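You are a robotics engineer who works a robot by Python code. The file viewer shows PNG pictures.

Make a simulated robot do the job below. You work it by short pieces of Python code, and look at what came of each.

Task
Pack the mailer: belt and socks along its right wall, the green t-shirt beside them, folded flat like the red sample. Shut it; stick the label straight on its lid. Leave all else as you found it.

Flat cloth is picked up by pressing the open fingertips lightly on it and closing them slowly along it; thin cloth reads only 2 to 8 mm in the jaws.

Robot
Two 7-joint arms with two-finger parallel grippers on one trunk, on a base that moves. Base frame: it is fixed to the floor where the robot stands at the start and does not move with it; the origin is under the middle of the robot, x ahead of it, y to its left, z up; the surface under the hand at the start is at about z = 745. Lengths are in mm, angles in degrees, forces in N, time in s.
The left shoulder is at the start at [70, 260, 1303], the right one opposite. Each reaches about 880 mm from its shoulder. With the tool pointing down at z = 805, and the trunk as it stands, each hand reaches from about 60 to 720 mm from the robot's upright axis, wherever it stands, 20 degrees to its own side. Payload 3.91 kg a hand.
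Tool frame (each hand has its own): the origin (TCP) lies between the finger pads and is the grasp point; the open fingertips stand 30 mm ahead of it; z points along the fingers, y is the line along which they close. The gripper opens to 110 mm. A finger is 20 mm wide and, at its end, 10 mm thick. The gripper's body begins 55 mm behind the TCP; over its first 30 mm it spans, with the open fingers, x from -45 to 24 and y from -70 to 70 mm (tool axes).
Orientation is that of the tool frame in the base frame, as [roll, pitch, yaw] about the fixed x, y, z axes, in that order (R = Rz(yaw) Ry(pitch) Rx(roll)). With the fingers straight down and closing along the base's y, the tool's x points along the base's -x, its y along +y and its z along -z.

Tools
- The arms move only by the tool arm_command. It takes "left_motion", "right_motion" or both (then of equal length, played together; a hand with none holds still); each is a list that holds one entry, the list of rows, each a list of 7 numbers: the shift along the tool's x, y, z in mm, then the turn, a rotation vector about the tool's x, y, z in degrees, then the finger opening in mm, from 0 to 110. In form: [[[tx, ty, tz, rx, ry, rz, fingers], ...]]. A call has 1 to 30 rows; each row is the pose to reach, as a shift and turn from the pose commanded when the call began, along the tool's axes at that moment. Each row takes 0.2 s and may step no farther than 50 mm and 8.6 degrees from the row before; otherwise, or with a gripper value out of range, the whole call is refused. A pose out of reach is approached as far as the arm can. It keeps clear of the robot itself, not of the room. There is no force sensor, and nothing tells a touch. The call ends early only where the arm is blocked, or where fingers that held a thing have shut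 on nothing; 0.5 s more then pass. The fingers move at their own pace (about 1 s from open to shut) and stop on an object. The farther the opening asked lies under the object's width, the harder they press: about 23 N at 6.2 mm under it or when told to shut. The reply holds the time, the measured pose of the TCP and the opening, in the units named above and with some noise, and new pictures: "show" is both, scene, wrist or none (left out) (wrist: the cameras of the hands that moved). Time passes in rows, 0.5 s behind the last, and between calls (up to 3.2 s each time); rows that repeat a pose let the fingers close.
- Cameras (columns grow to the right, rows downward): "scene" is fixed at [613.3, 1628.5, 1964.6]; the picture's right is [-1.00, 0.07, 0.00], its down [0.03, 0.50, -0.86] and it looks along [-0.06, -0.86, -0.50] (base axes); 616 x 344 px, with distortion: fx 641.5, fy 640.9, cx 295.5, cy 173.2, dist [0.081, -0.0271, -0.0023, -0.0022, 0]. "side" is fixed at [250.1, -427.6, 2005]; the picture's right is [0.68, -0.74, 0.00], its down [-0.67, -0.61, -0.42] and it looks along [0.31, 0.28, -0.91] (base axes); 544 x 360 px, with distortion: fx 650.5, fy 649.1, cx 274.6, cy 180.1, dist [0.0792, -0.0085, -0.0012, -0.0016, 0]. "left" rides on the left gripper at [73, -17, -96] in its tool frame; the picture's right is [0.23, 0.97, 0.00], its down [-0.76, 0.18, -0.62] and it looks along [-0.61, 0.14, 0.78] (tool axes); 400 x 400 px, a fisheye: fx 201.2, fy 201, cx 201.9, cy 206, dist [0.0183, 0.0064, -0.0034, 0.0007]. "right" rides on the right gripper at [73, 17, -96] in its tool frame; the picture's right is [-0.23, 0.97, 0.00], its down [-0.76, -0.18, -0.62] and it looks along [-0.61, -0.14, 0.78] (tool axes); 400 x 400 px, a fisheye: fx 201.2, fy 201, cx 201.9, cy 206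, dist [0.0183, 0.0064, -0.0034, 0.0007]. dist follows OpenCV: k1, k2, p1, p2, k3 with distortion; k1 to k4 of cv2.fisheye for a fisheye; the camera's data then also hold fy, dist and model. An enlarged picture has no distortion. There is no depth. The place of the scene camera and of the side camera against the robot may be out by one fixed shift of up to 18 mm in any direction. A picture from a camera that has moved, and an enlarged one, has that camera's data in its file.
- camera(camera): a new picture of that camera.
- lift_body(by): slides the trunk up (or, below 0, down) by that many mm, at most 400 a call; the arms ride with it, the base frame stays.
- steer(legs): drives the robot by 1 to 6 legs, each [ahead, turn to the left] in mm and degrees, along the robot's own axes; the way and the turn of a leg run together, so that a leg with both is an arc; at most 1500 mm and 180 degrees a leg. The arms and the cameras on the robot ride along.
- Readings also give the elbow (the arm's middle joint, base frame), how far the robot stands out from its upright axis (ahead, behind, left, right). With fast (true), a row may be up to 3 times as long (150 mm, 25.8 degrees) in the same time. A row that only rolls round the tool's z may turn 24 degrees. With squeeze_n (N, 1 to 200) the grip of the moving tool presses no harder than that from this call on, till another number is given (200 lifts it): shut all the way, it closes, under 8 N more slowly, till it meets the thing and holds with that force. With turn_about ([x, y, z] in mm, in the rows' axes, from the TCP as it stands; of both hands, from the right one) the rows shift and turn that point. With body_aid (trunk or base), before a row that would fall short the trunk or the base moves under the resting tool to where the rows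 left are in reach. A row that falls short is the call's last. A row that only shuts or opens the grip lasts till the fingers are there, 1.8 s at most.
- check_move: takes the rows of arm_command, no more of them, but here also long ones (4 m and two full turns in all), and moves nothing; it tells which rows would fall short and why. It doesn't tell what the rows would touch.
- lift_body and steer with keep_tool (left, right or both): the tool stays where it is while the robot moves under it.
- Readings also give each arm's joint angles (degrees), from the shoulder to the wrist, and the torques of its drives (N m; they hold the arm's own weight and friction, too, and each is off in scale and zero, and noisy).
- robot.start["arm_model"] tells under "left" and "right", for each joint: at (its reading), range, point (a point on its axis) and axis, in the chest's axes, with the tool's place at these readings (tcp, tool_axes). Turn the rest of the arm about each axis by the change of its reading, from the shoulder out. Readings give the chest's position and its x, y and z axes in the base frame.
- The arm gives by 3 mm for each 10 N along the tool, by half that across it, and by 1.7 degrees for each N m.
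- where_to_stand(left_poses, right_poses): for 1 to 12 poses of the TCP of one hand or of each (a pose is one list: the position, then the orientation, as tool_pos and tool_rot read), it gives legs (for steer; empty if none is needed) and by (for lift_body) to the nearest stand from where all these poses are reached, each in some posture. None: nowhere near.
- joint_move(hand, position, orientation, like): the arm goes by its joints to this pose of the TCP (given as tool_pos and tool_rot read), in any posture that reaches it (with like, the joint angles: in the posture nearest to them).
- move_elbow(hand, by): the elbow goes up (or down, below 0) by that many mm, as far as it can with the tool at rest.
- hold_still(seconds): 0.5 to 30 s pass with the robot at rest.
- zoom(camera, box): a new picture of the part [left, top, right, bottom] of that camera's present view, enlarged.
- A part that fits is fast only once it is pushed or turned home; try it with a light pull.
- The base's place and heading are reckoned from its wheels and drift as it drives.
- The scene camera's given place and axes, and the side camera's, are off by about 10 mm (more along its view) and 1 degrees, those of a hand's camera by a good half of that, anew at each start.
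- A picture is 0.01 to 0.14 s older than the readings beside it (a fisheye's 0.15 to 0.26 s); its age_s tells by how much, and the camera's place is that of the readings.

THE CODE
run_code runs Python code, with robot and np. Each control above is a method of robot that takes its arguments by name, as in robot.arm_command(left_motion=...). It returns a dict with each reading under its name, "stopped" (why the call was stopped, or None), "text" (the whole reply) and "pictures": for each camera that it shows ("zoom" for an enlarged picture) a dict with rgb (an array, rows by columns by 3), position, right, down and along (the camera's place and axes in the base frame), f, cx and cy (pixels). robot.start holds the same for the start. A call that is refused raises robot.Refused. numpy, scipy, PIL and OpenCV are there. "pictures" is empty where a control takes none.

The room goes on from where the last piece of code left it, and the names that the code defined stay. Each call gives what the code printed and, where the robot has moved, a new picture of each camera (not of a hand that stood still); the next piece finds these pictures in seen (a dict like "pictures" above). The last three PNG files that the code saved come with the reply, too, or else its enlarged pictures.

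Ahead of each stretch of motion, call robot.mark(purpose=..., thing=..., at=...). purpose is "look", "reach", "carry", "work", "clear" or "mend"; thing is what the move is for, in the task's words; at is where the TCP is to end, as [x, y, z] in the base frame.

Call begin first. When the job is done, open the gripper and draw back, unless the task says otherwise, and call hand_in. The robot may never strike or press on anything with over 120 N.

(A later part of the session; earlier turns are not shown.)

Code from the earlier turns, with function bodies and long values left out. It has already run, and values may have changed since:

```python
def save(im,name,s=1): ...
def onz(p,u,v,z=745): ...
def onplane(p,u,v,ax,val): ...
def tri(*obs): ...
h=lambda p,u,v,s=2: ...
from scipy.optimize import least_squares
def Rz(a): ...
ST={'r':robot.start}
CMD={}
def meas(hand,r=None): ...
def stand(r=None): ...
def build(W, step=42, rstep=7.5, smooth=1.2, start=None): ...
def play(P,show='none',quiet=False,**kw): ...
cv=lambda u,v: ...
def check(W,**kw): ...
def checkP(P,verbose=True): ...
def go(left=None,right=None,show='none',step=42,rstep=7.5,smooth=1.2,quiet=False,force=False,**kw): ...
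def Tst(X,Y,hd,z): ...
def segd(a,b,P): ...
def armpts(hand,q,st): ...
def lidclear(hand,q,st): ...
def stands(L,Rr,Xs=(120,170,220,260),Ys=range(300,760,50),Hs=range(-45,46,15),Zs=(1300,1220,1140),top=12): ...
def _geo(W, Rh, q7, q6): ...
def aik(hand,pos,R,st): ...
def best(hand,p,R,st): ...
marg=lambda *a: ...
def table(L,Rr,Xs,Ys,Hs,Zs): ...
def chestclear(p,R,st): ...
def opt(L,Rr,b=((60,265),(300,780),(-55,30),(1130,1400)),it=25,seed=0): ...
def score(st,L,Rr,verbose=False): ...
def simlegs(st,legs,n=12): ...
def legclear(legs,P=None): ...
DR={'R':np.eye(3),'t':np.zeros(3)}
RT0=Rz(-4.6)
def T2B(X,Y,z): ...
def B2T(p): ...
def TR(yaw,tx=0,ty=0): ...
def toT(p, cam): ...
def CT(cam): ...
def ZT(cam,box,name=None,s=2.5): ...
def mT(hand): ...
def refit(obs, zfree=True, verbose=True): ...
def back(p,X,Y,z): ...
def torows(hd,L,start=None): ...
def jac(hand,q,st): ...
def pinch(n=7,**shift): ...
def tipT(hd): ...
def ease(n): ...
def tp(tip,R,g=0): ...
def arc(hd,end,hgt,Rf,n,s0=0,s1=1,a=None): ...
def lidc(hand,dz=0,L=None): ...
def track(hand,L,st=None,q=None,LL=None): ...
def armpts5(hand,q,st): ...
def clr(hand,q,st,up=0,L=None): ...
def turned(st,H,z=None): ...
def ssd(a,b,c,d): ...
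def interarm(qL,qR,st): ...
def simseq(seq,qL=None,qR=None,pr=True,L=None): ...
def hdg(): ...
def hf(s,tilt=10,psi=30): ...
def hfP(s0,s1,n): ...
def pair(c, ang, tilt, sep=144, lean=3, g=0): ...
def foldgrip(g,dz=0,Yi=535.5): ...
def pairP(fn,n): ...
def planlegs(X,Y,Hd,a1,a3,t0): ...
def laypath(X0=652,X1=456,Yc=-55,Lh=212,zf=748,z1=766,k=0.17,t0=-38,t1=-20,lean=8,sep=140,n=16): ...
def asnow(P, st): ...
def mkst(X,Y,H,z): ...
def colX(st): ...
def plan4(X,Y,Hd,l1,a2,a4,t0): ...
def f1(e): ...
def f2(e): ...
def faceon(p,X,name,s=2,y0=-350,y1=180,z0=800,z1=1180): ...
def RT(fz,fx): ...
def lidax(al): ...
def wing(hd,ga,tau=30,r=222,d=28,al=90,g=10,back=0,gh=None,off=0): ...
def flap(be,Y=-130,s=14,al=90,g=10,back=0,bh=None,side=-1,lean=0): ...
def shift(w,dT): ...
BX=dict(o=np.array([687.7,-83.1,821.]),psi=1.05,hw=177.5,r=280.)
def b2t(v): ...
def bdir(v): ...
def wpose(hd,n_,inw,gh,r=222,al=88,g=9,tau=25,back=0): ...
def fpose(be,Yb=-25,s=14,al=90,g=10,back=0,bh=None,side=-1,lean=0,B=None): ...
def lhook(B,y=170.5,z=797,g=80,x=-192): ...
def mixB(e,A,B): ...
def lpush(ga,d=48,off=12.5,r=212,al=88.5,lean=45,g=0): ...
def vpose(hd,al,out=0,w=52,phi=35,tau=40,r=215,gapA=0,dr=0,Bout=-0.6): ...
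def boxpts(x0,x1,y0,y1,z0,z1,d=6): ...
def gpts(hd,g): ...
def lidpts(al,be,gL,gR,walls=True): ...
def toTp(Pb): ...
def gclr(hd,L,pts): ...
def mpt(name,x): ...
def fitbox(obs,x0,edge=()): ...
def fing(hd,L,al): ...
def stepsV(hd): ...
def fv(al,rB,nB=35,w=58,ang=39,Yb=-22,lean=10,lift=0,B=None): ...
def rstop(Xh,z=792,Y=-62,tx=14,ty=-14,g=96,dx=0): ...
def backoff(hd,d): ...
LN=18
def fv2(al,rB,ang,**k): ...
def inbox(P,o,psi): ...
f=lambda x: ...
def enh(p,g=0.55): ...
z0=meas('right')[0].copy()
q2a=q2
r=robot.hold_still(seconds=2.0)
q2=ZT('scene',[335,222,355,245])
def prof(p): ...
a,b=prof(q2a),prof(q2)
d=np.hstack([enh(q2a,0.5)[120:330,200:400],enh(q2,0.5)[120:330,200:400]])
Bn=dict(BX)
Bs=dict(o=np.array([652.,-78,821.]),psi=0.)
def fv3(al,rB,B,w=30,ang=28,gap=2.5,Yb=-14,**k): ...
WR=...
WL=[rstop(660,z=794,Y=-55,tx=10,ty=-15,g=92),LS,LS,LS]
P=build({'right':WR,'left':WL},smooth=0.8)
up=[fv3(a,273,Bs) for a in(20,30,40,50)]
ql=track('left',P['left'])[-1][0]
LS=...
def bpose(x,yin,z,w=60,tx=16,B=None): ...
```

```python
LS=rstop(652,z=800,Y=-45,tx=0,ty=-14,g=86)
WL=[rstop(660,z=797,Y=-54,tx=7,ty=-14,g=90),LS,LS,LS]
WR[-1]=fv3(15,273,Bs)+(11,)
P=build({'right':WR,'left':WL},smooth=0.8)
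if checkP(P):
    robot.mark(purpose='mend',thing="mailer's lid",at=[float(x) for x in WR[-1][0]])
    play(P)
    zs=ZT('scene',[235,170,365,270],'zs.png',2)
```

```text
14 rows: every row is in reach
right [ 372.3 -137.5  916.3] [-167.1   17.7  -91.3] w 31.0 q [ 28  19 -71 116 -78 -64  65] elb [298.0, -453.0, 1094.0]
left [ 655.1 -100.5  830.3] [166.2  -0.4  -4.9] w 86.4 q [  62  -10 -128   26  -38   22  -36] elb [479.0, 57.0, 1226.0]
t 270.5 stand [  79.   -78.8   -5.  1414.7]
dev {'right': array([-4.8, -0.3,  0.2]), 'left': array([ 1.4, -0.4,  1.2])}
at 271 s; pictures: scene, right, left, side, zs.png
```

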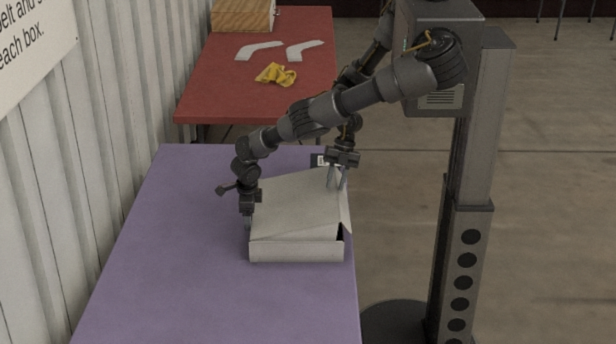

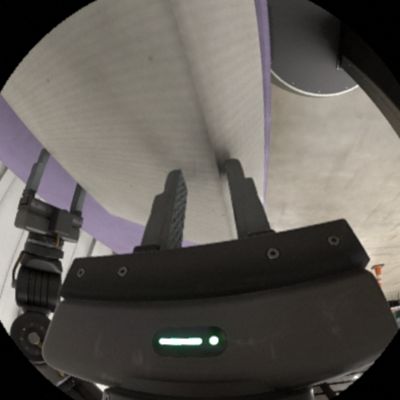

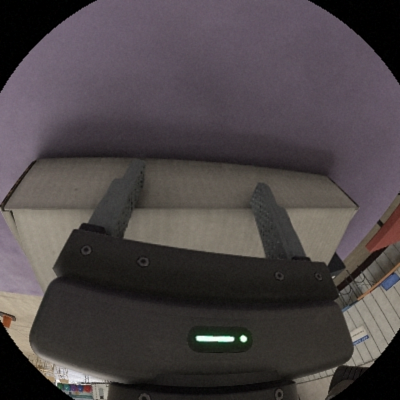

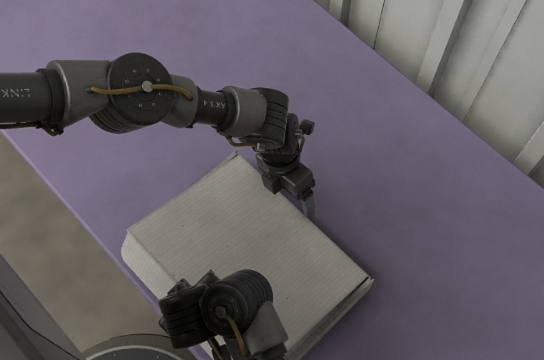

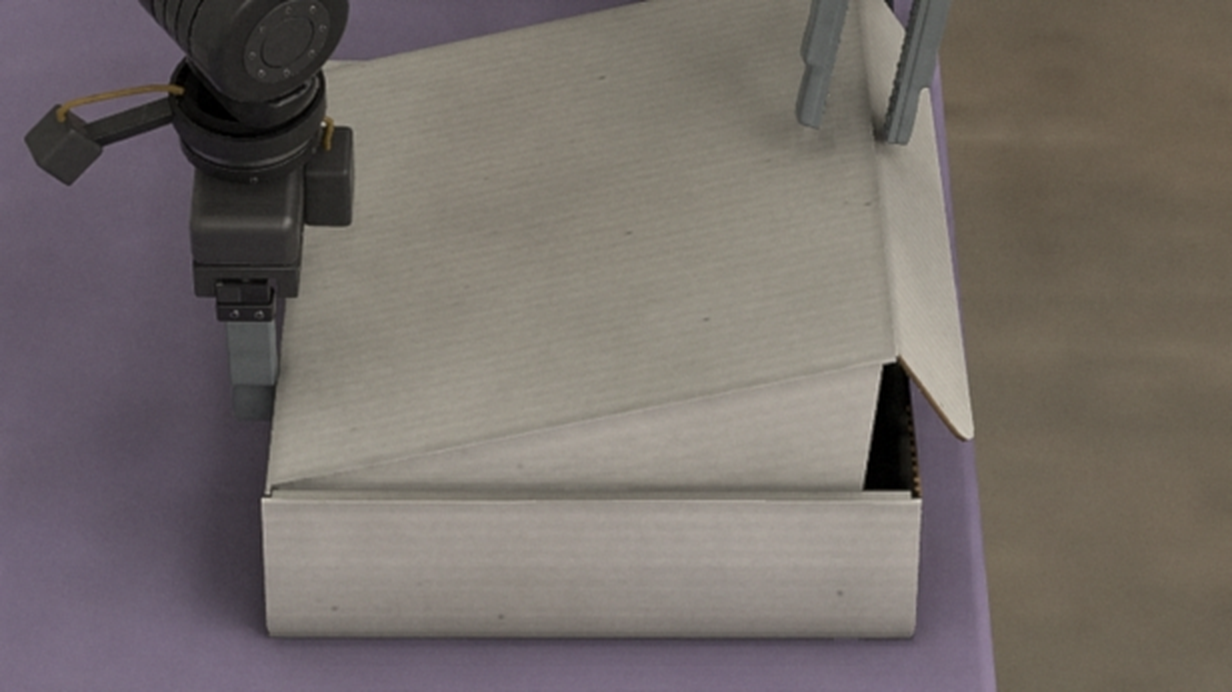

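```python
P={'right':[fv3(15+33*e,273,Bs) for e in ease(9)]}
if checkP(P):
    play(P)
    zs=ZT('scene',[225,130,375,270],'zs.png',2);za=ZT('side',[100,130,400,360],'za.png',2)
    zr=ZT('right',[60,0,340,250],'zr.png',2)
```

```text
9 rows: every row is in reach
right [ 466.1 -145.3 1045. ] [ 158.3   16.9 -101.9] w 31.4 q [ 73  17 -91 101 -72   5  86] elb [471.0, -458.0, 1304.0]
t 272.7 stand [  78.6  -78.6   -5.  1414.9]
dev {'right': array([-4.1,  0.9,  3.3])}
at 273 s; pictures: scene, right, side, zs.png, za.png, zr.png
```

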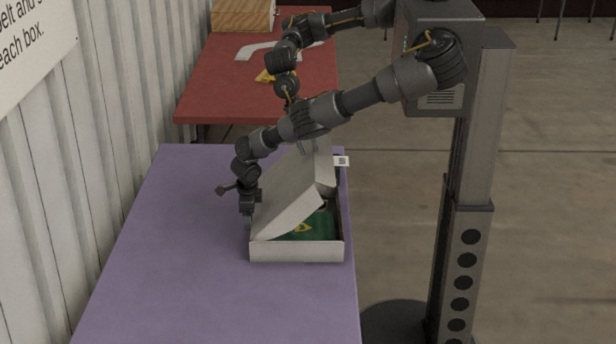

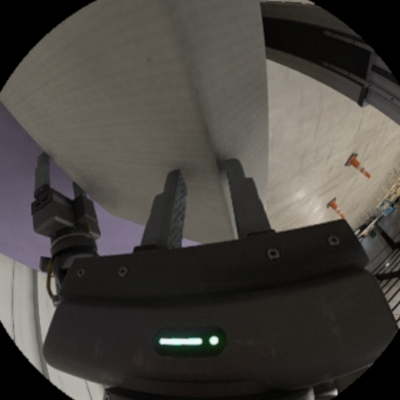

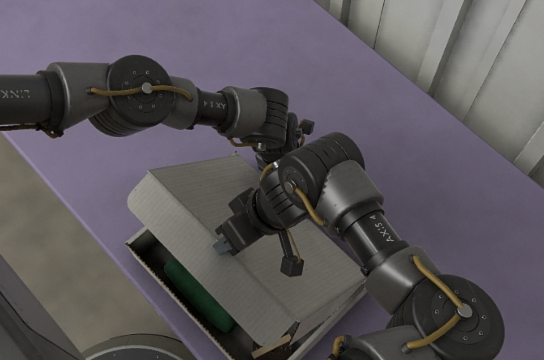

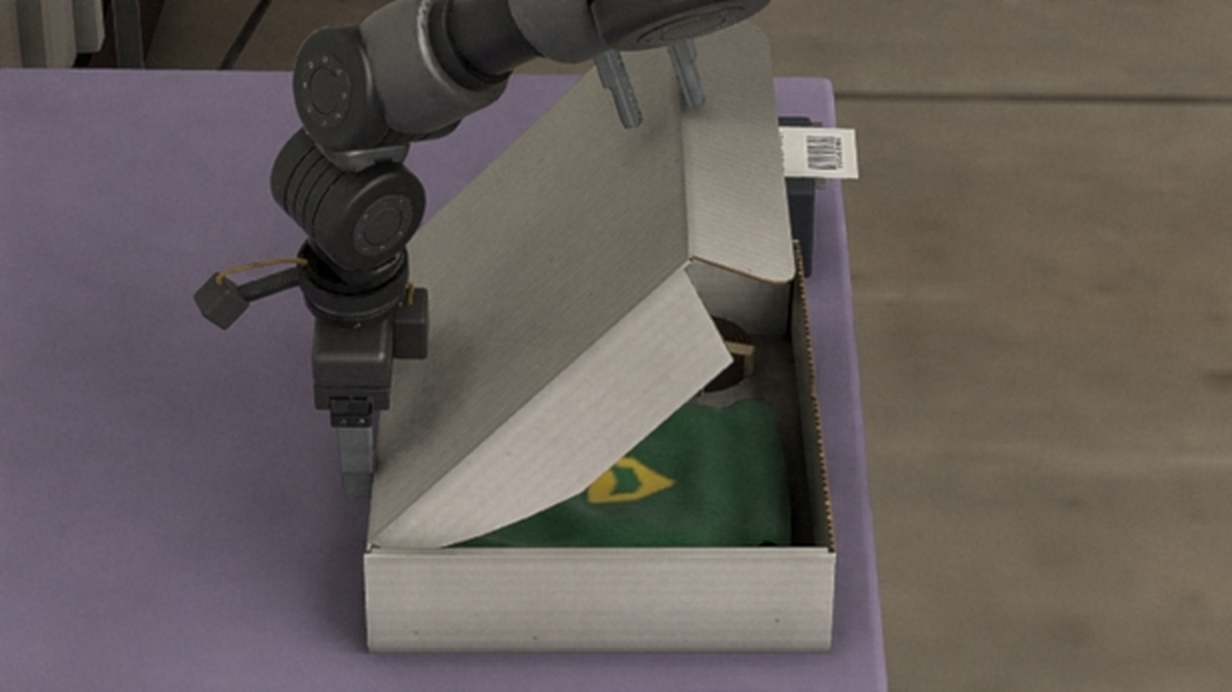

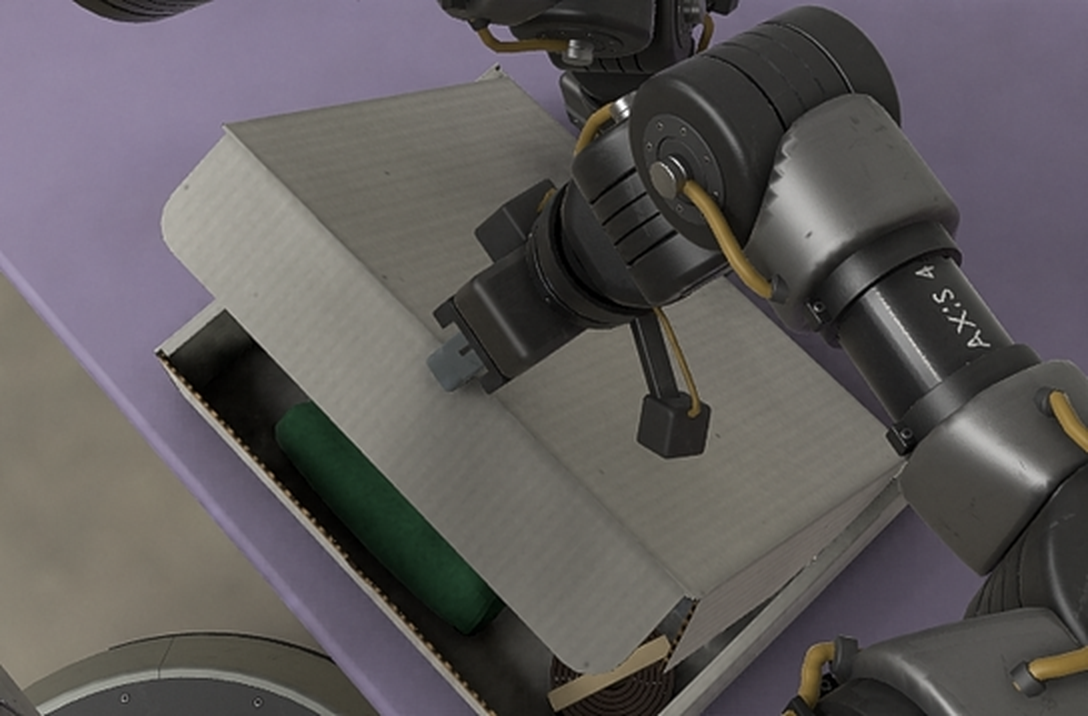

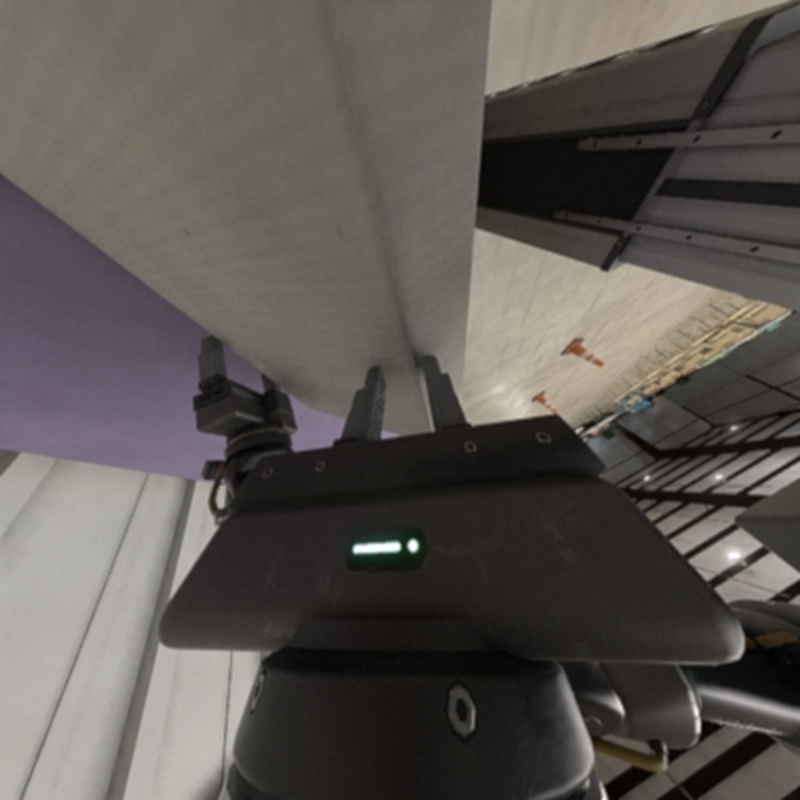

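```python
zb=ZT('side',[230,295,330,360]);save(enh(zb,0.7),'zb.png',2)
zc=ZT('scene',[310,180,350,215]);save(enh(zc,0.7),'zc.png',2)
obs=[('BL',*h(zs,364,552)),('BL',*h(za,499,63)),('FL',*h(zs,836,553)),('FL',*h(za,154,351)),('FR',*h(zs,799,241)),('cL',*h(za,222,126)),('cL',*h(zs,689,261)),('cR',*h(za,697,599)),('tL',*h(zs,734,361)),('tR',*h(za,667,670))]
xb=fitbox(obs,[652,-78,0,46,62,85,85],edge=[(66,*h(za,400,493)),(66,*h(zs,785,180))])
BX.update(o=np.array([xb[0],xb[1],821.]),psi=xb[2])
```

```text
fit [654.7, -76.3, 1.4, 46.2, 62.5, 81.8, 83.4] res [2.0, 0.5, 0.3, 1.6, 1.2, 1.5, 1.3, 1.3, 0.1, 2.4] [ 1.7 -0.7]
at 273 s; pictures: zb.png, zc.png
```

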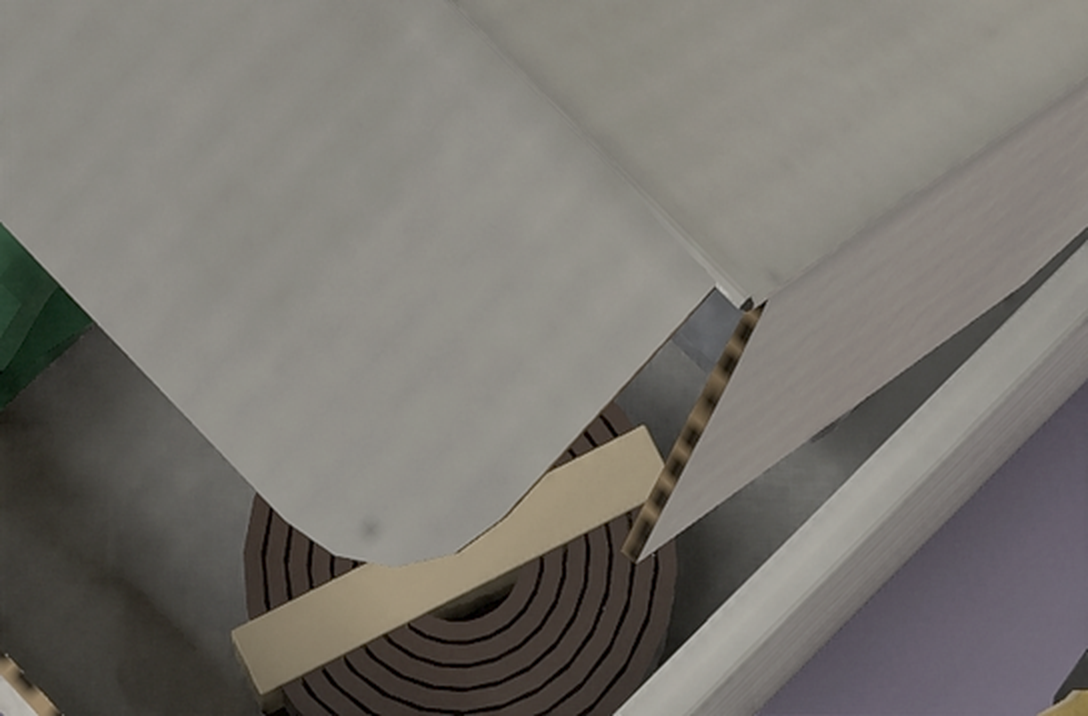

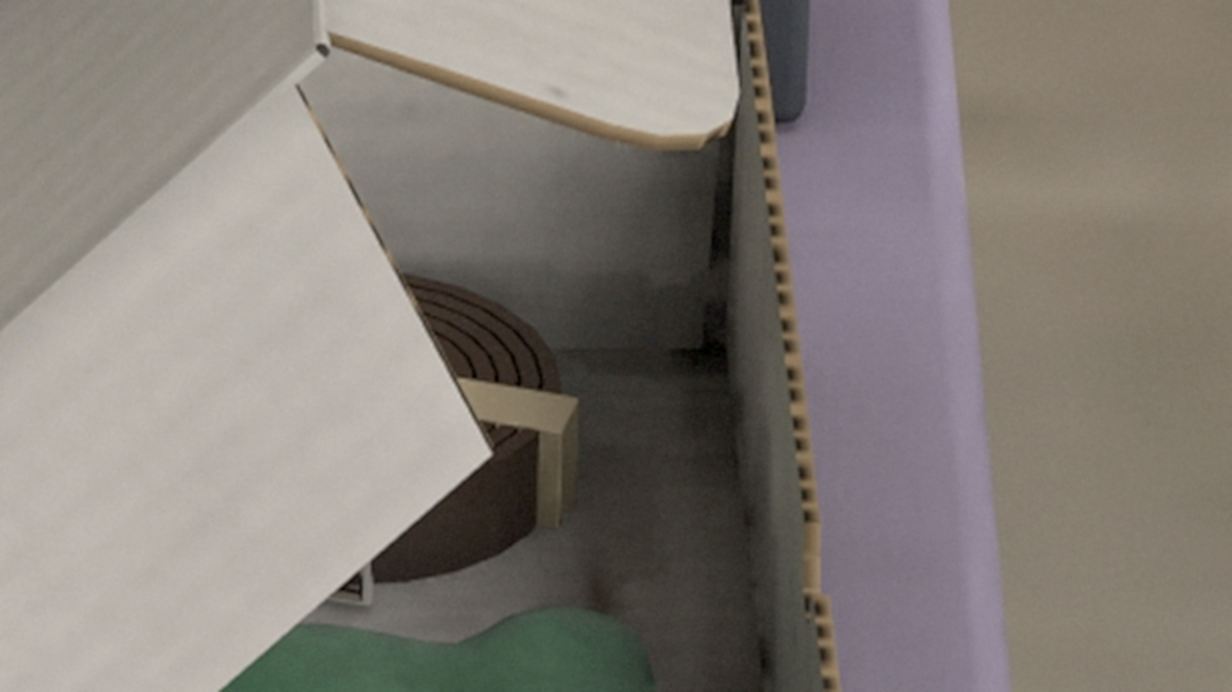

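```python
o_=BX['o'];ps=BX['psi']
print('band',tri(h(zb,233,635),h(zc,567,431)),tri(h(zb,262,695),h(zc,579,398)))
for zt in (769,772):
    pts=[(256,494),(244,570),(250,620),(615,405),(676,560),(668,630)]
    Q=np.array([inbox(onz(*h(zb,*uv),zt),o_,ps) for uv in pts])
    s=least_squares(lambda x:np.hypot(Q[:,0]-x[0],Q[:,1]-x[1])-x[2],[-215,-135,38]);print(zt,s.x,s.fun,'extreme',s.x[1]-s.x[2])
print('wall top in',inbox(onz(*h(zb,615,714),821),o_,ps),inbox(onz(*h(zb,1086,240),821),o_,ps),'out',inbox(onz(*h(zb,690,714),821),o_,ps))
print('wall foot',inbox(onz(*h(zc,640,349),748.5),o_,ps),'front foot',inbox(onz(*h(zc,738,480),748.5),o_,ps))
print('band bottom',inbox(onz(*h(zc,559,526),748.5),o_,ps))
Pb_=onz(*h(zc,559,526),748.5);print('band top',onplane(*h(zc,567,431),1,Pb_[1]))
print('belt far top',inbox(onz(*h(zc,405,274),770),o_,ps))
```

```text
band (array([ 408. , -203.7,  766.7]), [0.0, 0.0]) (array([ 405.3, -214.6,  766.7]), [0.3, 0.3])
769 [-213.3 -139.8   37.2] [-0.2 -0.   0.2  0.2 -0.3  0.1] extreme -176.91746846451548
772 [-213.7 -140.2   37.1] [-0.2 -0.   0.2  0.2 -0.3  0.1] extreme -177.25497191713498
wall top in [-219.5 -182.5  821. ] [-108.6 -182.4  821. ] out [-210.8 -191.   821. ]
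wall foot [-266.1 -177.6  748.5] front foot [-281.1 -133.7  748.5]
band bottom [-248.6 -118.9  748.5]
band top [ 408.1 -201.2  768.3]
belt far top [-223.  -168.8  770. ]
at 273 s; pictures: none, as the robot has not moved
```

```python
lp=lidpts(47,62,83,83);lpl=lidpts(47,62,83,83,walls=False)[::3]
for yaw,tx in((180,15),(150,15),(0,15)):
    R=TR(yaw+BX['psi'],tx,0);p_=tp(b2t((-252,-209,759-821)),R,60)
    o=aik('right',p_[0],p_[1],stand())
    Q,m,el=o;print('yaw',yaw)
    sel=np.where((m>0)&(Q[:,2]<-30)&(Q[:,0]>0)&(Q[:,1]<110))[0]
    for i in sel[::max(1,len(sel)//8)]: print('  ',np.round(Q[i]).astype(int),round(m[i]),clr('right',Q[i],stand(),L=lpl),B2T(el[i]).round() if el[i][2]>500 else el[i].round())
```

```text
yaw 180
   [   1   34  -53  102  -18  -65 -105] 42 [353, 132, 76, 76, 40] [ 186. -524. 1089.]
   [  8  37 -64 102 -21 -63 -93] 42 [347, 125, 76, 76, 40] [ 223. -538. 1102.]
   [ 17  39 -76 102 -23 -62 -81] 42 [339, 117, 76, 76, 40] [ 264. -546. 1118.]
   [ 27  39 -90 102 -24 -60 -69] 42 [331, 107, 76, 76, 40] [ 307. -545. 1137.]
   [  37   37 -105  102  -25  -58  -57] 42 [320, 96, 75, 76, 40] [ 352. -535. 1156.]
   [  47   33 -120  102  -24  -56  -45] 27 [307, 85, 71, 76, 40] [ 396. -513. 1177.]
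   [  55   27 -135  102  -22  -54  -33] 12 [285, 74, 65, 76, 40] [ 437. -480. 1198.]
   [ 11  38 -67 102 -22 -63 -90] 42 [345, 123, 76, 76, 40] [ 234. -541. 1107.]
yaw 150
   [  1  34 -53 102 -18 -65 -75] 42 [353, 132, 76, 76, 76] [ 186. -524. 1089.]
   [  8  37 -64 102 -21 -63 -63] 42 [347, 125, 76, 76, 76] [ 223. -538. 1102.]
   [ 17  39 -76 102 -23 -62 -51] 42 [339, 117, 76, 76, 76] [ 264. -546. 1118.]
   [ 27  39 -90 102 -24 -60 -39] 42 [331, 107, 76, 76, 76] [ 307. -545. 1137.]
   [  37   37 -105  102  -25  -58  -27] 42 [320, 96, 75, 76, 76] [ 352. -535. 1156.]
   [  47   33 -120  102  -24  -56  -15] 27 [307, 85, 71, 76, 76] [ 396. -513. 1177.]
   [  55   27 -135  102  -22  -54   -3] 12 [285, 74, 65, 76, 76] [ 437. -480. 1198.]
   [ 11  38 -67 102 -22 -63 -60] 42 [345, 123, 76, 76, 76] [ 234. -541. 1107.]
yaw 0
   [  1  34 -53 102 -18 -65  75] 42 [353, 132, 76, 76, 178] [ 186. -524. 1089.]
   [  8  37 -64 102 -21 -63  87] 42 [347, 125, 76, 76, 178] [ 223. -538. 1102.]
   [ 17  39 -76 102 -23 -62  99] 42 [339, 117, 76, 76, 178] [ 264. -546. 1118.]
   [ 27  39 -90 102 -24 -60 111] 42 [331, 107, 76, 76, 178] [ 307. -545. 1137.]
   [  37   37 -105  102  -25  -58  123] 42 [320, 96, 75, 76, 178] [ 352. -535. 1156.]
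   [  47   33 -120  102  -24  -56  135] 27 [307, 85, 71, 76, 178] [ 396. -513. 1177.]
   [  55   27 -135  102  -22  -54  147] 12 [285, 74, 65, 76, 178] [ 437. -480. 1198.]
   [ 11  38 -67 102 -22 -63  90] 42 [345, 123, 76, 76, 178] [ 234. -541. 1107.]
at 273 s; pictures: none, as the robot has not moved
```

```python
def bp(x,y,z,w=60,tx=10,yaw=150):
    R=TR(yaw+BX['psi'],tx,0);ca=np.array([np.cos(np.radians(yaw-90)),np.sin(np.radians(yaw-90)),0])
    c=np.array([x,y,z-821.])-w/2*ca;c[2]=z-821.-(w/2*ca[0])*np.sin(np.radians(tx))
    return tp(b2t(c),R,w)
WR=[fv3(47.5,300,Bs,w=36)+(14,),tp(b2t((-262,-150,250)),TR(112,-6,12),50),tp(b2t((-305,-222,160)),TR(140,8,4),60),bp(-268,-176,850)]
P=build({'right':WR});print(gclr('right',P['right'],lidpts(47,60,83,83)),gclr('right',P['right'],lidpts(41,60,83,83)))
Dn=[bp(-259-11*(z-758)/62,-174,z) for z in(830,800,775,758)]+[bp(-244,-176.5,758),bp(-241,-163,758)]
print(gclr('right',Dn,lidpts(47,60,83,83)))
qs=track('right',P['right']+Dn);print([min(clr('right',q,stand(),L=lpl)[:4]) for q,e in qs],np.round(qs[-1][0]))
if checkP({'right':P['right']+Dn}):
    robot.mark(purpose='mend',thing='belt',at=[float(x) for x in Dn[-1][0]])
    play(P)
    zs=ZT('scene',[225,130,375,270],'zs.png',2);za=ZT('side',[100,130,400,360],'za.png',2)
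    zr=ZT('right',[110,40,330,240],'zr.png',2)
```

```text
[(0, 69), (4, 73), (2, 79), (11, 88), (26, 100), (41, 113), (40, 112), (25, 99), (11, 87), (14, 76), (21, 61), (21, 25), (23, 1), (44, 4), (27, 15)] [(19, 95), (24, 100), (31, 105), (35, 113), (44, 124), (57, 135), (56, 133), (43, 118), (30, 104), (20, 92), (13, 79), (6, 44), (3, 4), (30, 0), (27, 1)]
[(7, 14), (1, 14), (1, 14), (1, 16), (1, 9), (11, 8)]
[77, 81, 88, 101, 116, 132, 131, 114, 98, 89, 89, 78, 70, 66, 65, 70, 62, 52, 48, 44, 29] [  62.   16. -145.  100.  -26.  -46.   14.]
21 rows: right hand would fall short: row 8, 9, 10, 11 (row 8: joint 3, 4 at its end (1 is at the shoulder); short by 13.0 mm and 4.0 degrees; another posture of the arm reaches the last pose; with body_aid the robot looks for a place from which the rows are in reach)
at 273 s; pictures: scene, side
```

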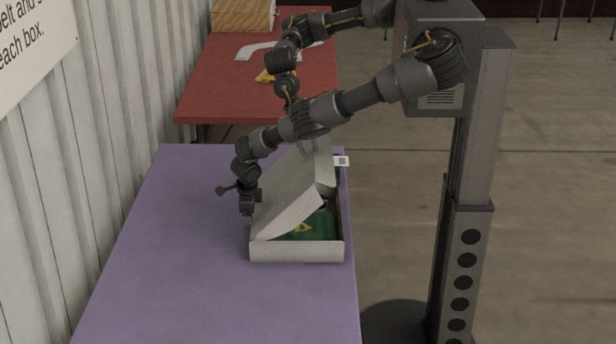

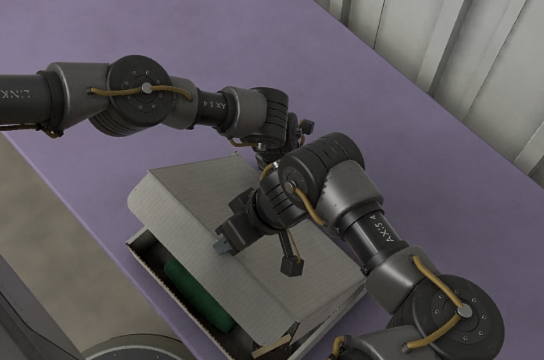

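```python
WR=[fv3(47.5,300,Bs,w=36)+(14,),tp(b2t((-225,-170,250)),TR(108,-12,14),50),tp(b2t((-245,-272,170)),TR(130,-4,8),60),tp(b2t((-280,-262,52)),TR(148,8,0),60),bp(-273,-175,836)]
P=build({'right':WR});print(gclr('right',P['right'],lidpts(47,60,83,83)),gclr('right',P['right'],lidpts(42,60,83,83)))
qs=track('right',P['right']+Dn);print([min(clr('right',q,stand(),L=lpl)[:4]) for q,e in qs],np.round(qs[-1][0]))
disp=np.vstack([boxpts(360,470,-462,-347,745,816,5),boxpts(325,441,-445,-365,819,820,5)]);print([min(c) for c in gclr('right',P['right'][-6:]+Dn,disp)])
print(checkP({'right':P['right']+Dn}))
```

```text
[(0, 68), (4, 73), (6, 79), (11, 88), (20, 98), (30, 109), (29, 113), (20, 98), (36, 82), (52, 69), (52, 51), (47, 31), (54, 24), (47, 18), (22, 25), (13, 16)] [(15, 91), (20, 95), (30, 101), (34, 110), (42, 119), (51, 129), (48, 132), (33, 113), (34, 100), (53, 85), (53, 58), (44, 35), (46, 21), (39, 8), (22, 6), (13, 6)]
[77, 81, 88, 98, 108, 120, 122, 114, 115, 121, 112, 100, 99, 89, 74, 71, 70, 68, 63, 64, 57, 44] [  43.   31. -110.   99.  -37.  -53.  -11.]
[139, 104, 68, 39, 26, 27, 25, 17, 16, 16, 14, 20]
22 rows: every row is in reach
True
at 273 s; pictures: scene, side
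```

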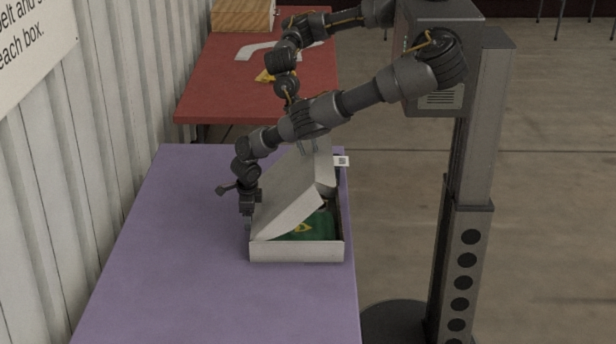

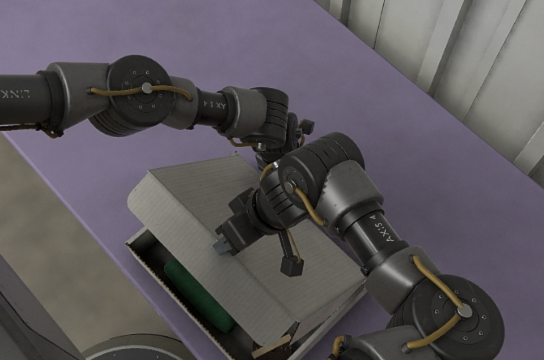

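```python
robot.mark(purpose='mend',thing='belt',at=[float(x) for x in Dn[-1][0]])
play(P)
zs=ZT('scene',[225,130,375,270],'zs.png',2);za=ZT('side',[100,130,400,360],'za.png',2)
zr=ZT('right',[130,40,330,240],'zr.png',2)
```

```text
right [ 331.3 -317.7  863.8] [-175.3   -8.6  -34.2] w 59.9 q [  50   34 -111  118  -60  -59   14] elb [353.0, -551.0, 1192.0]
t 276.4 stand [  78.9  -79.7   -5.  1415. ]
dev {'right': array([-1.6, -1. ,  0.9])}
at 276 s; pictures: scene, right, left, side, zs.png, za.png, zr.png
```

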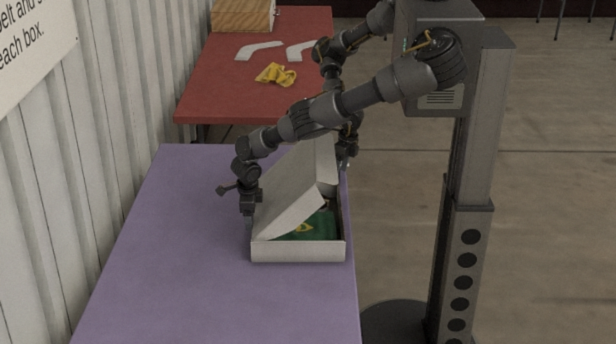

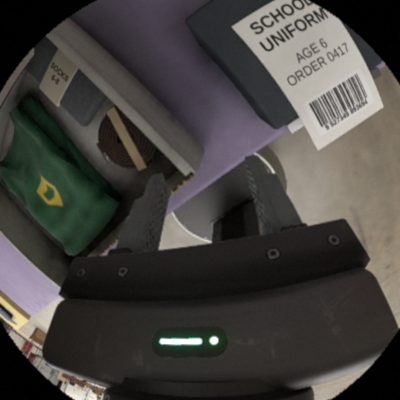

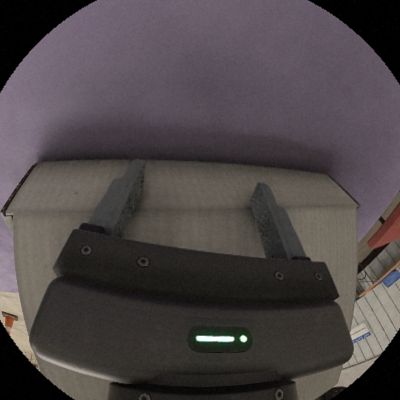

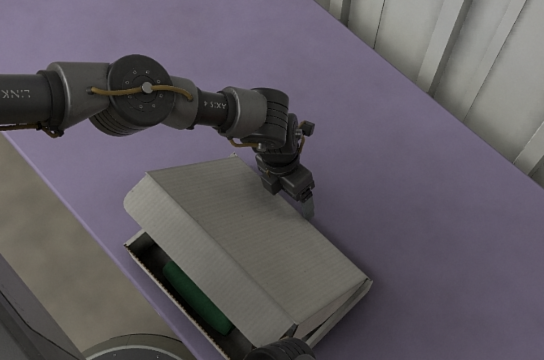

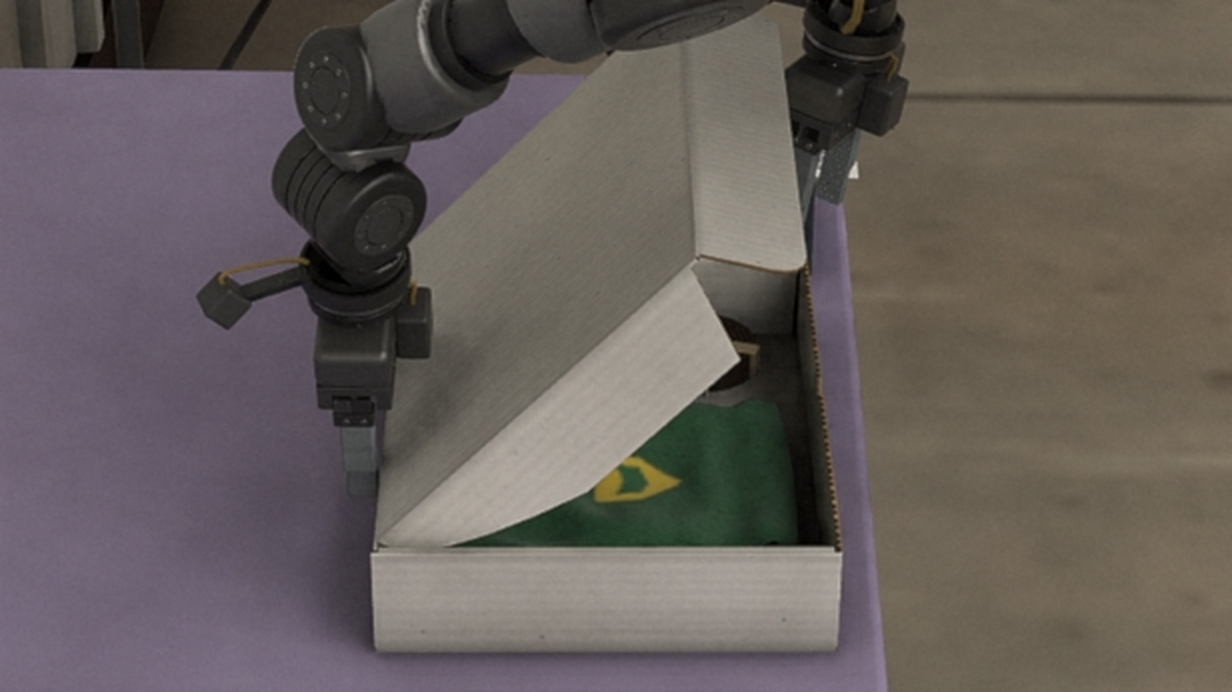

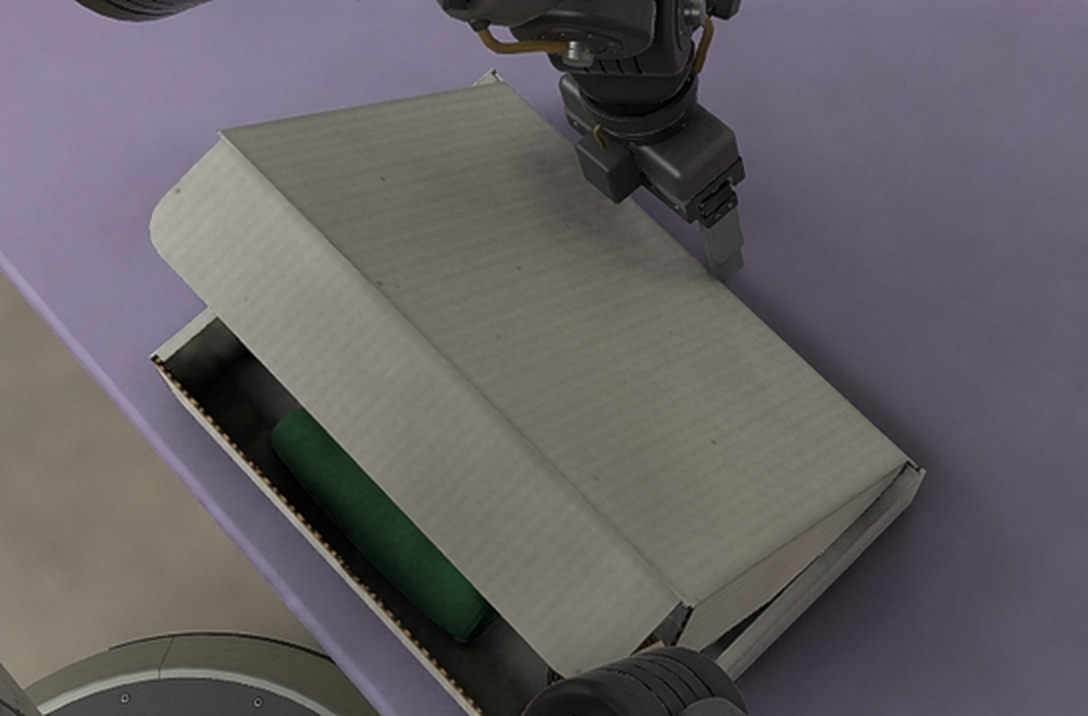

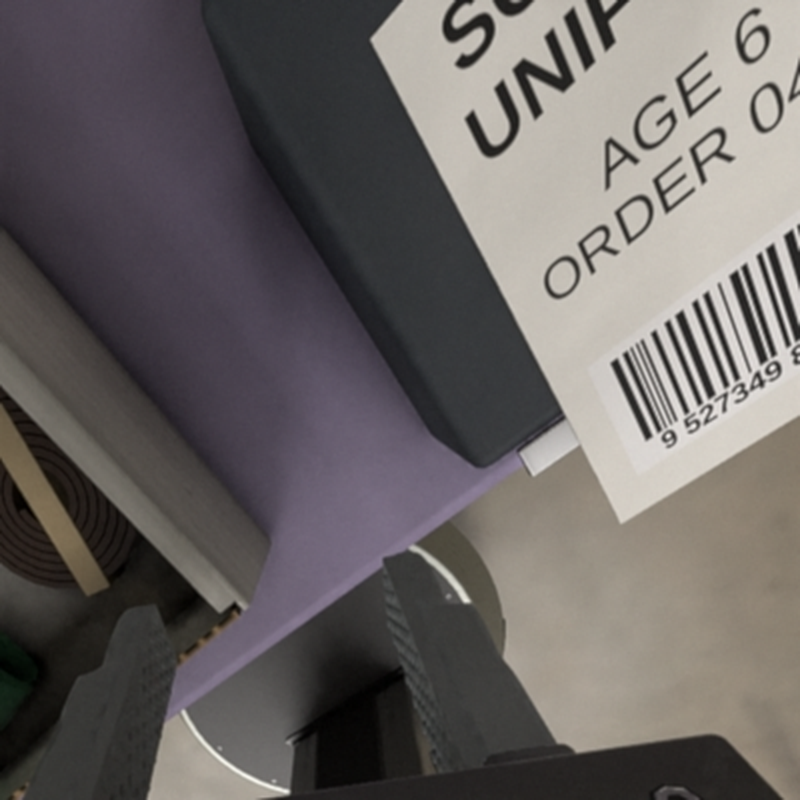

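```python
obs=[('BL',*h(zs,370,552)),('BL',*h(za,496,69)),('FL',*h(zs,843,553)),('FL',*h(za,149,356)),('BR',*h(za,927,471)),('FR',*h(zr,246,608)),('cL',*h(za,218,131)),('cL',*h(zs,697,258)),('cR',*h(za,691,604)),('tL',*h(zs,741,359))]
xb=fitbox(obs,[652,-78,0,46,62,85,85],edge=[(66,*h(za,400,503)),(66,*h(zs,797,180))])
BX.update(o=np.array([xb[0],xb[1],821.]),psi=xb[2]);o_=BX['o'];ps=BX['psi']
ib=lambda P:inbox(P,o_,ps)
print('outer corner',ib(onz(*h(zr,246,608),821)),'wall in',ib(onz(*h(zr,218,612),821)),ib(onz(*h(zr,0,389),821)),'front in',ib(onz(*h(zr,180,655),821)),ib(onz(*h(zr,228,608),821)))
print('band',ib(onz(*h(zr,88,597),767)),ib(onz(*h(zr,109,585),767)))
p,R=meas('right');print('pad centre',[ib(toTp(np.array([p+R@[0,k*30,30]]))[0]) for k in(1,-1)])
zlab=ZT('right',[200,0,400,170],'zlab.png',2);zlab0=zr
```

```text
fit [650.6, -78.1, 1.4, 46.2, 55.9, 82.1, 85.0] res [1.5, 0.5, 0.9, 2.6, 1.9, 2.2, 1.7, 0.2, 0.9, 0.1] [ 0.3 -0.1]
outer corner [-282.6 -191.   821. ] wall in [-278.1 -183.5  821. ] [-198.8 -182.6  821. ] front in [-280.8 -163.6  821. ] [-279.1 -186.8  821. ]
band [-247.9 -121.7  767. ] [-250.4 -132.8  767. ]
pad centre [array([-300.1, -226.5,  831.8]), array([-270.8, -174.4,  836.7])]
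at 276 s; pictures: zlab.png
```

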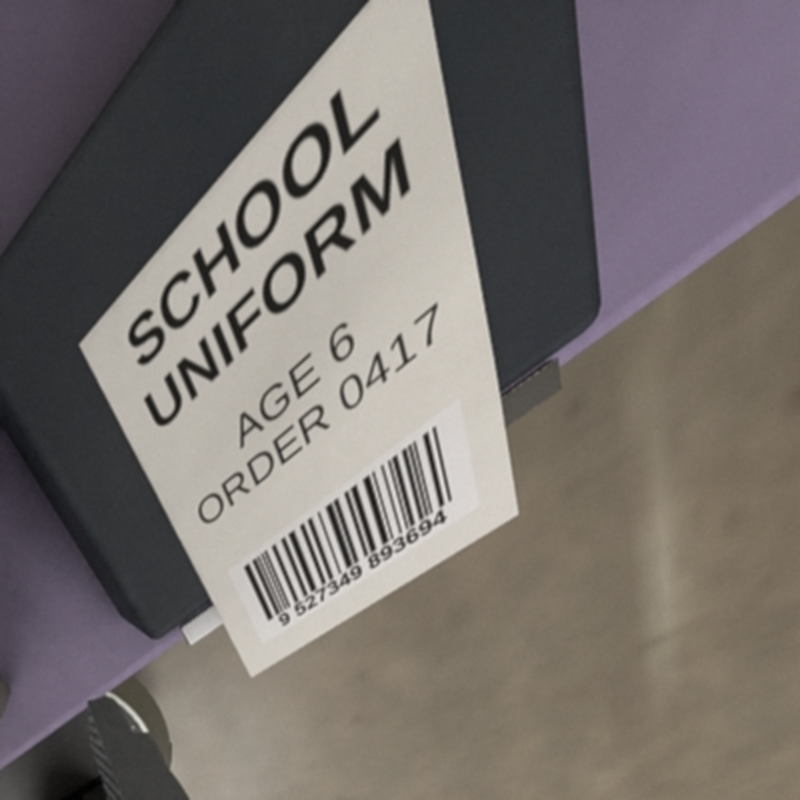

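```python
cx,cy=1.5,0.8
Wd=[bp(-267+cx,-174.5+cy,822)+(14,),bp(-257+cx,-174.5+cy,758)+(20,),bp(-244+cx,-177+cy,758)+(8,),bp(-241+cx,-163+cy,758)+(7,)]
P=build({'right':Wd},smooth=0.6)
print(gclr('right',P['right'],lidpts(46.2,56,83,85)))
if checkP(P):
    play(P)
    zs=ZT('scene',[300,170,360,220],'zs.png',2);zr=ZT('right',[20,20,220,240],'zr.png',2)
```

```text
[(7, 12), (1, 12), (1, 11), (1, 12), (0, 12), (0, 9), (1, 8), (8, 8), (12, 8)]
9 rows: every row is in reach
right [ 361.8 -308.7  785.8] [-175.3   -8.5  -34.3] w 59.8 q [  45   31 -114  100  -37  -52   -8] elb [343.0, -533.0, 1167.0]
t 278.5 stand [  79.   -78.8   -5.  1414.5]
dev {'right': array([-1.2, -1. ,  0.9])}
at 279 s; pictures: scene, right, side, zs.png, zr.png
```

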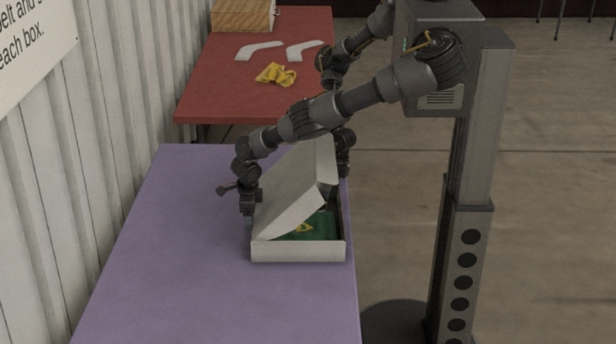

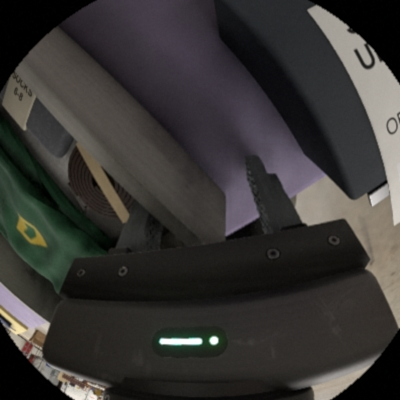

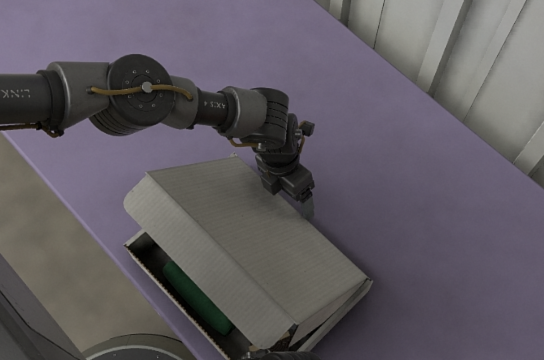

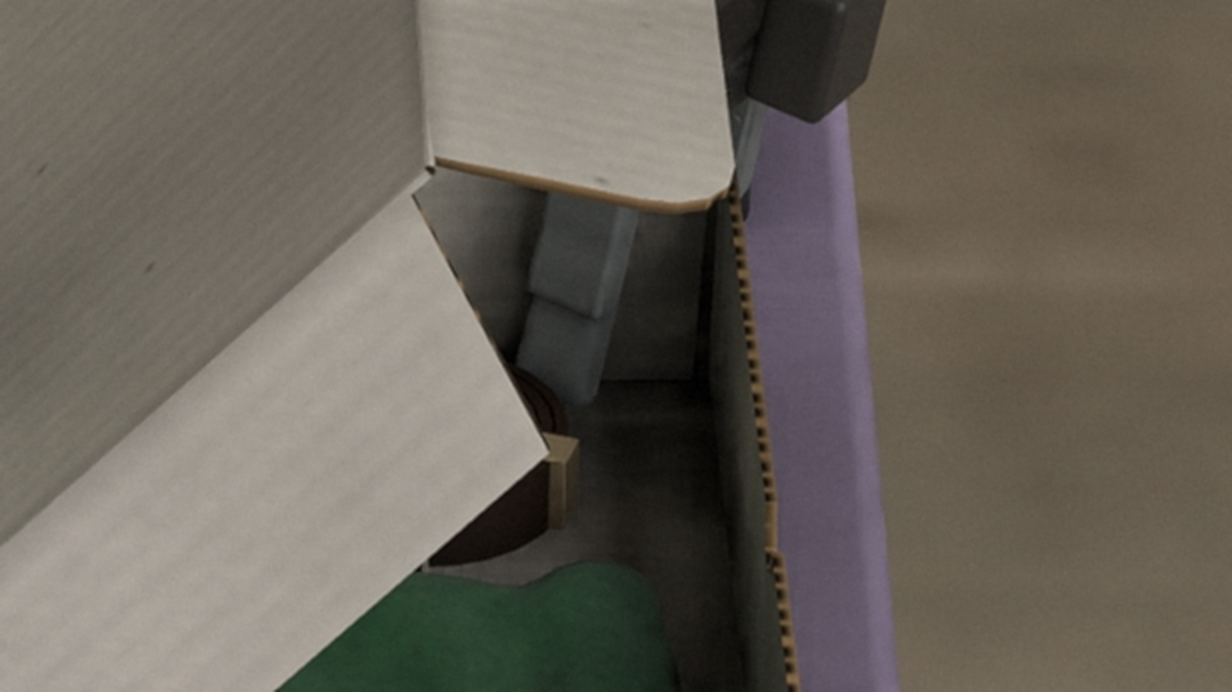

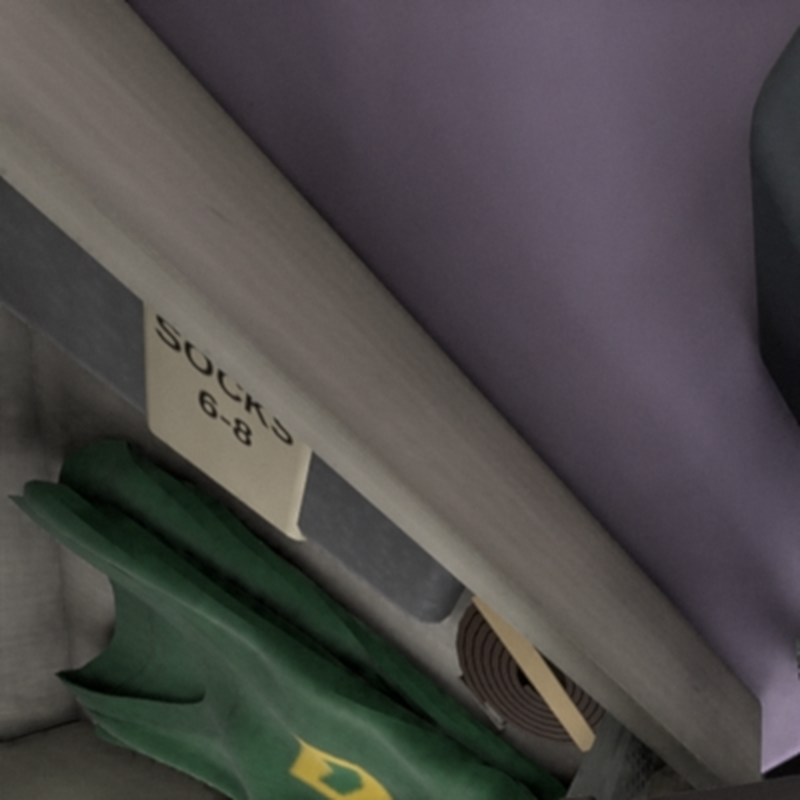

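```python
print('band front',ib(onz(*h(zr,583,752),767)),ib(onz(*h(zr,595,738),767)),'scene',ib(onz(*h(zs,566,456),767)),ib(onz(*h(zs,579,440),767)),ib(onz(*h(zs,563,529),748.5)))
pts=[(462,620),(457,650),(470,680),(510,722),(545,739),(570,740)]
Q=np.array([ib(onz(*h(zr,*uv),767)) for uv in pts]);s=least_squares(lambda x:np.hypot(Q[:,0]-x[0],Q[:,1]-x[1])-37.5,[-215,-135]);print(s.x,s.fun)
print('socks left edge',ib(onz(*h(zr,150,430),775)),ib(onz(*h(zr,298,538),775)),ib(onz(*h(zr,425,620),772)))
print('wall top in',ib(onz(*h(zr,300,445),821)))
```

```text
band front [-239.7 -109.6  767. ] [-238.4 -121.6  767. ] scene [-241.1 -112.2  767. ] [-244.7 -119.6  767. ] [-240.5 -107.2  748.5]
[-202.7 -132.4] [-1.7  0.7  0.4  0.2  0.3 -1.4]
socks left edge [ -73.5 -108.6  775. ] [-116.7 -111.8  775. ] [-159.4 -116.6  772. ]
wall top in [-155.  -180.8  821. ]
at 279 s; pictures: none, as the robot has not moved
```

```python
print([inbox(onz(*h(zb,848,412),z),(654.7,-76.3),1.4) for z in(760,770)])
zd=ZT('side',[275,270,375,360]);save(enh(zd,0.55),'zd.png',2)
for z in (765,770,775): print(z,ib(onz(*h(zr,150,430),z)),ib(onz(*h(zr,298,538),z)))
print('band bottom on floor',ib(onz(*h(zr,306,541),749)))
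zr5=ZT('right',[10,70,100,170]);save(enh(zr5,0.7),'zr.png',2)
```

```text
[array([-146.2, -167.4,  760. ]), array([-148.1, -168.6,  770. ])]
765 [-60.7 -97.5 765. ] [-107.6 -101.   765. ]
770 [ -67.1 -103.   770. ] [-112.2 -106.4  770. ]
775 [ -73.5 -108.6  775. ] [-116.7 -111.8  775. ]
band bottom on floor [-96.1 -85.3 749. ]
at 279 s; pictures: zd.png, zr.png
```

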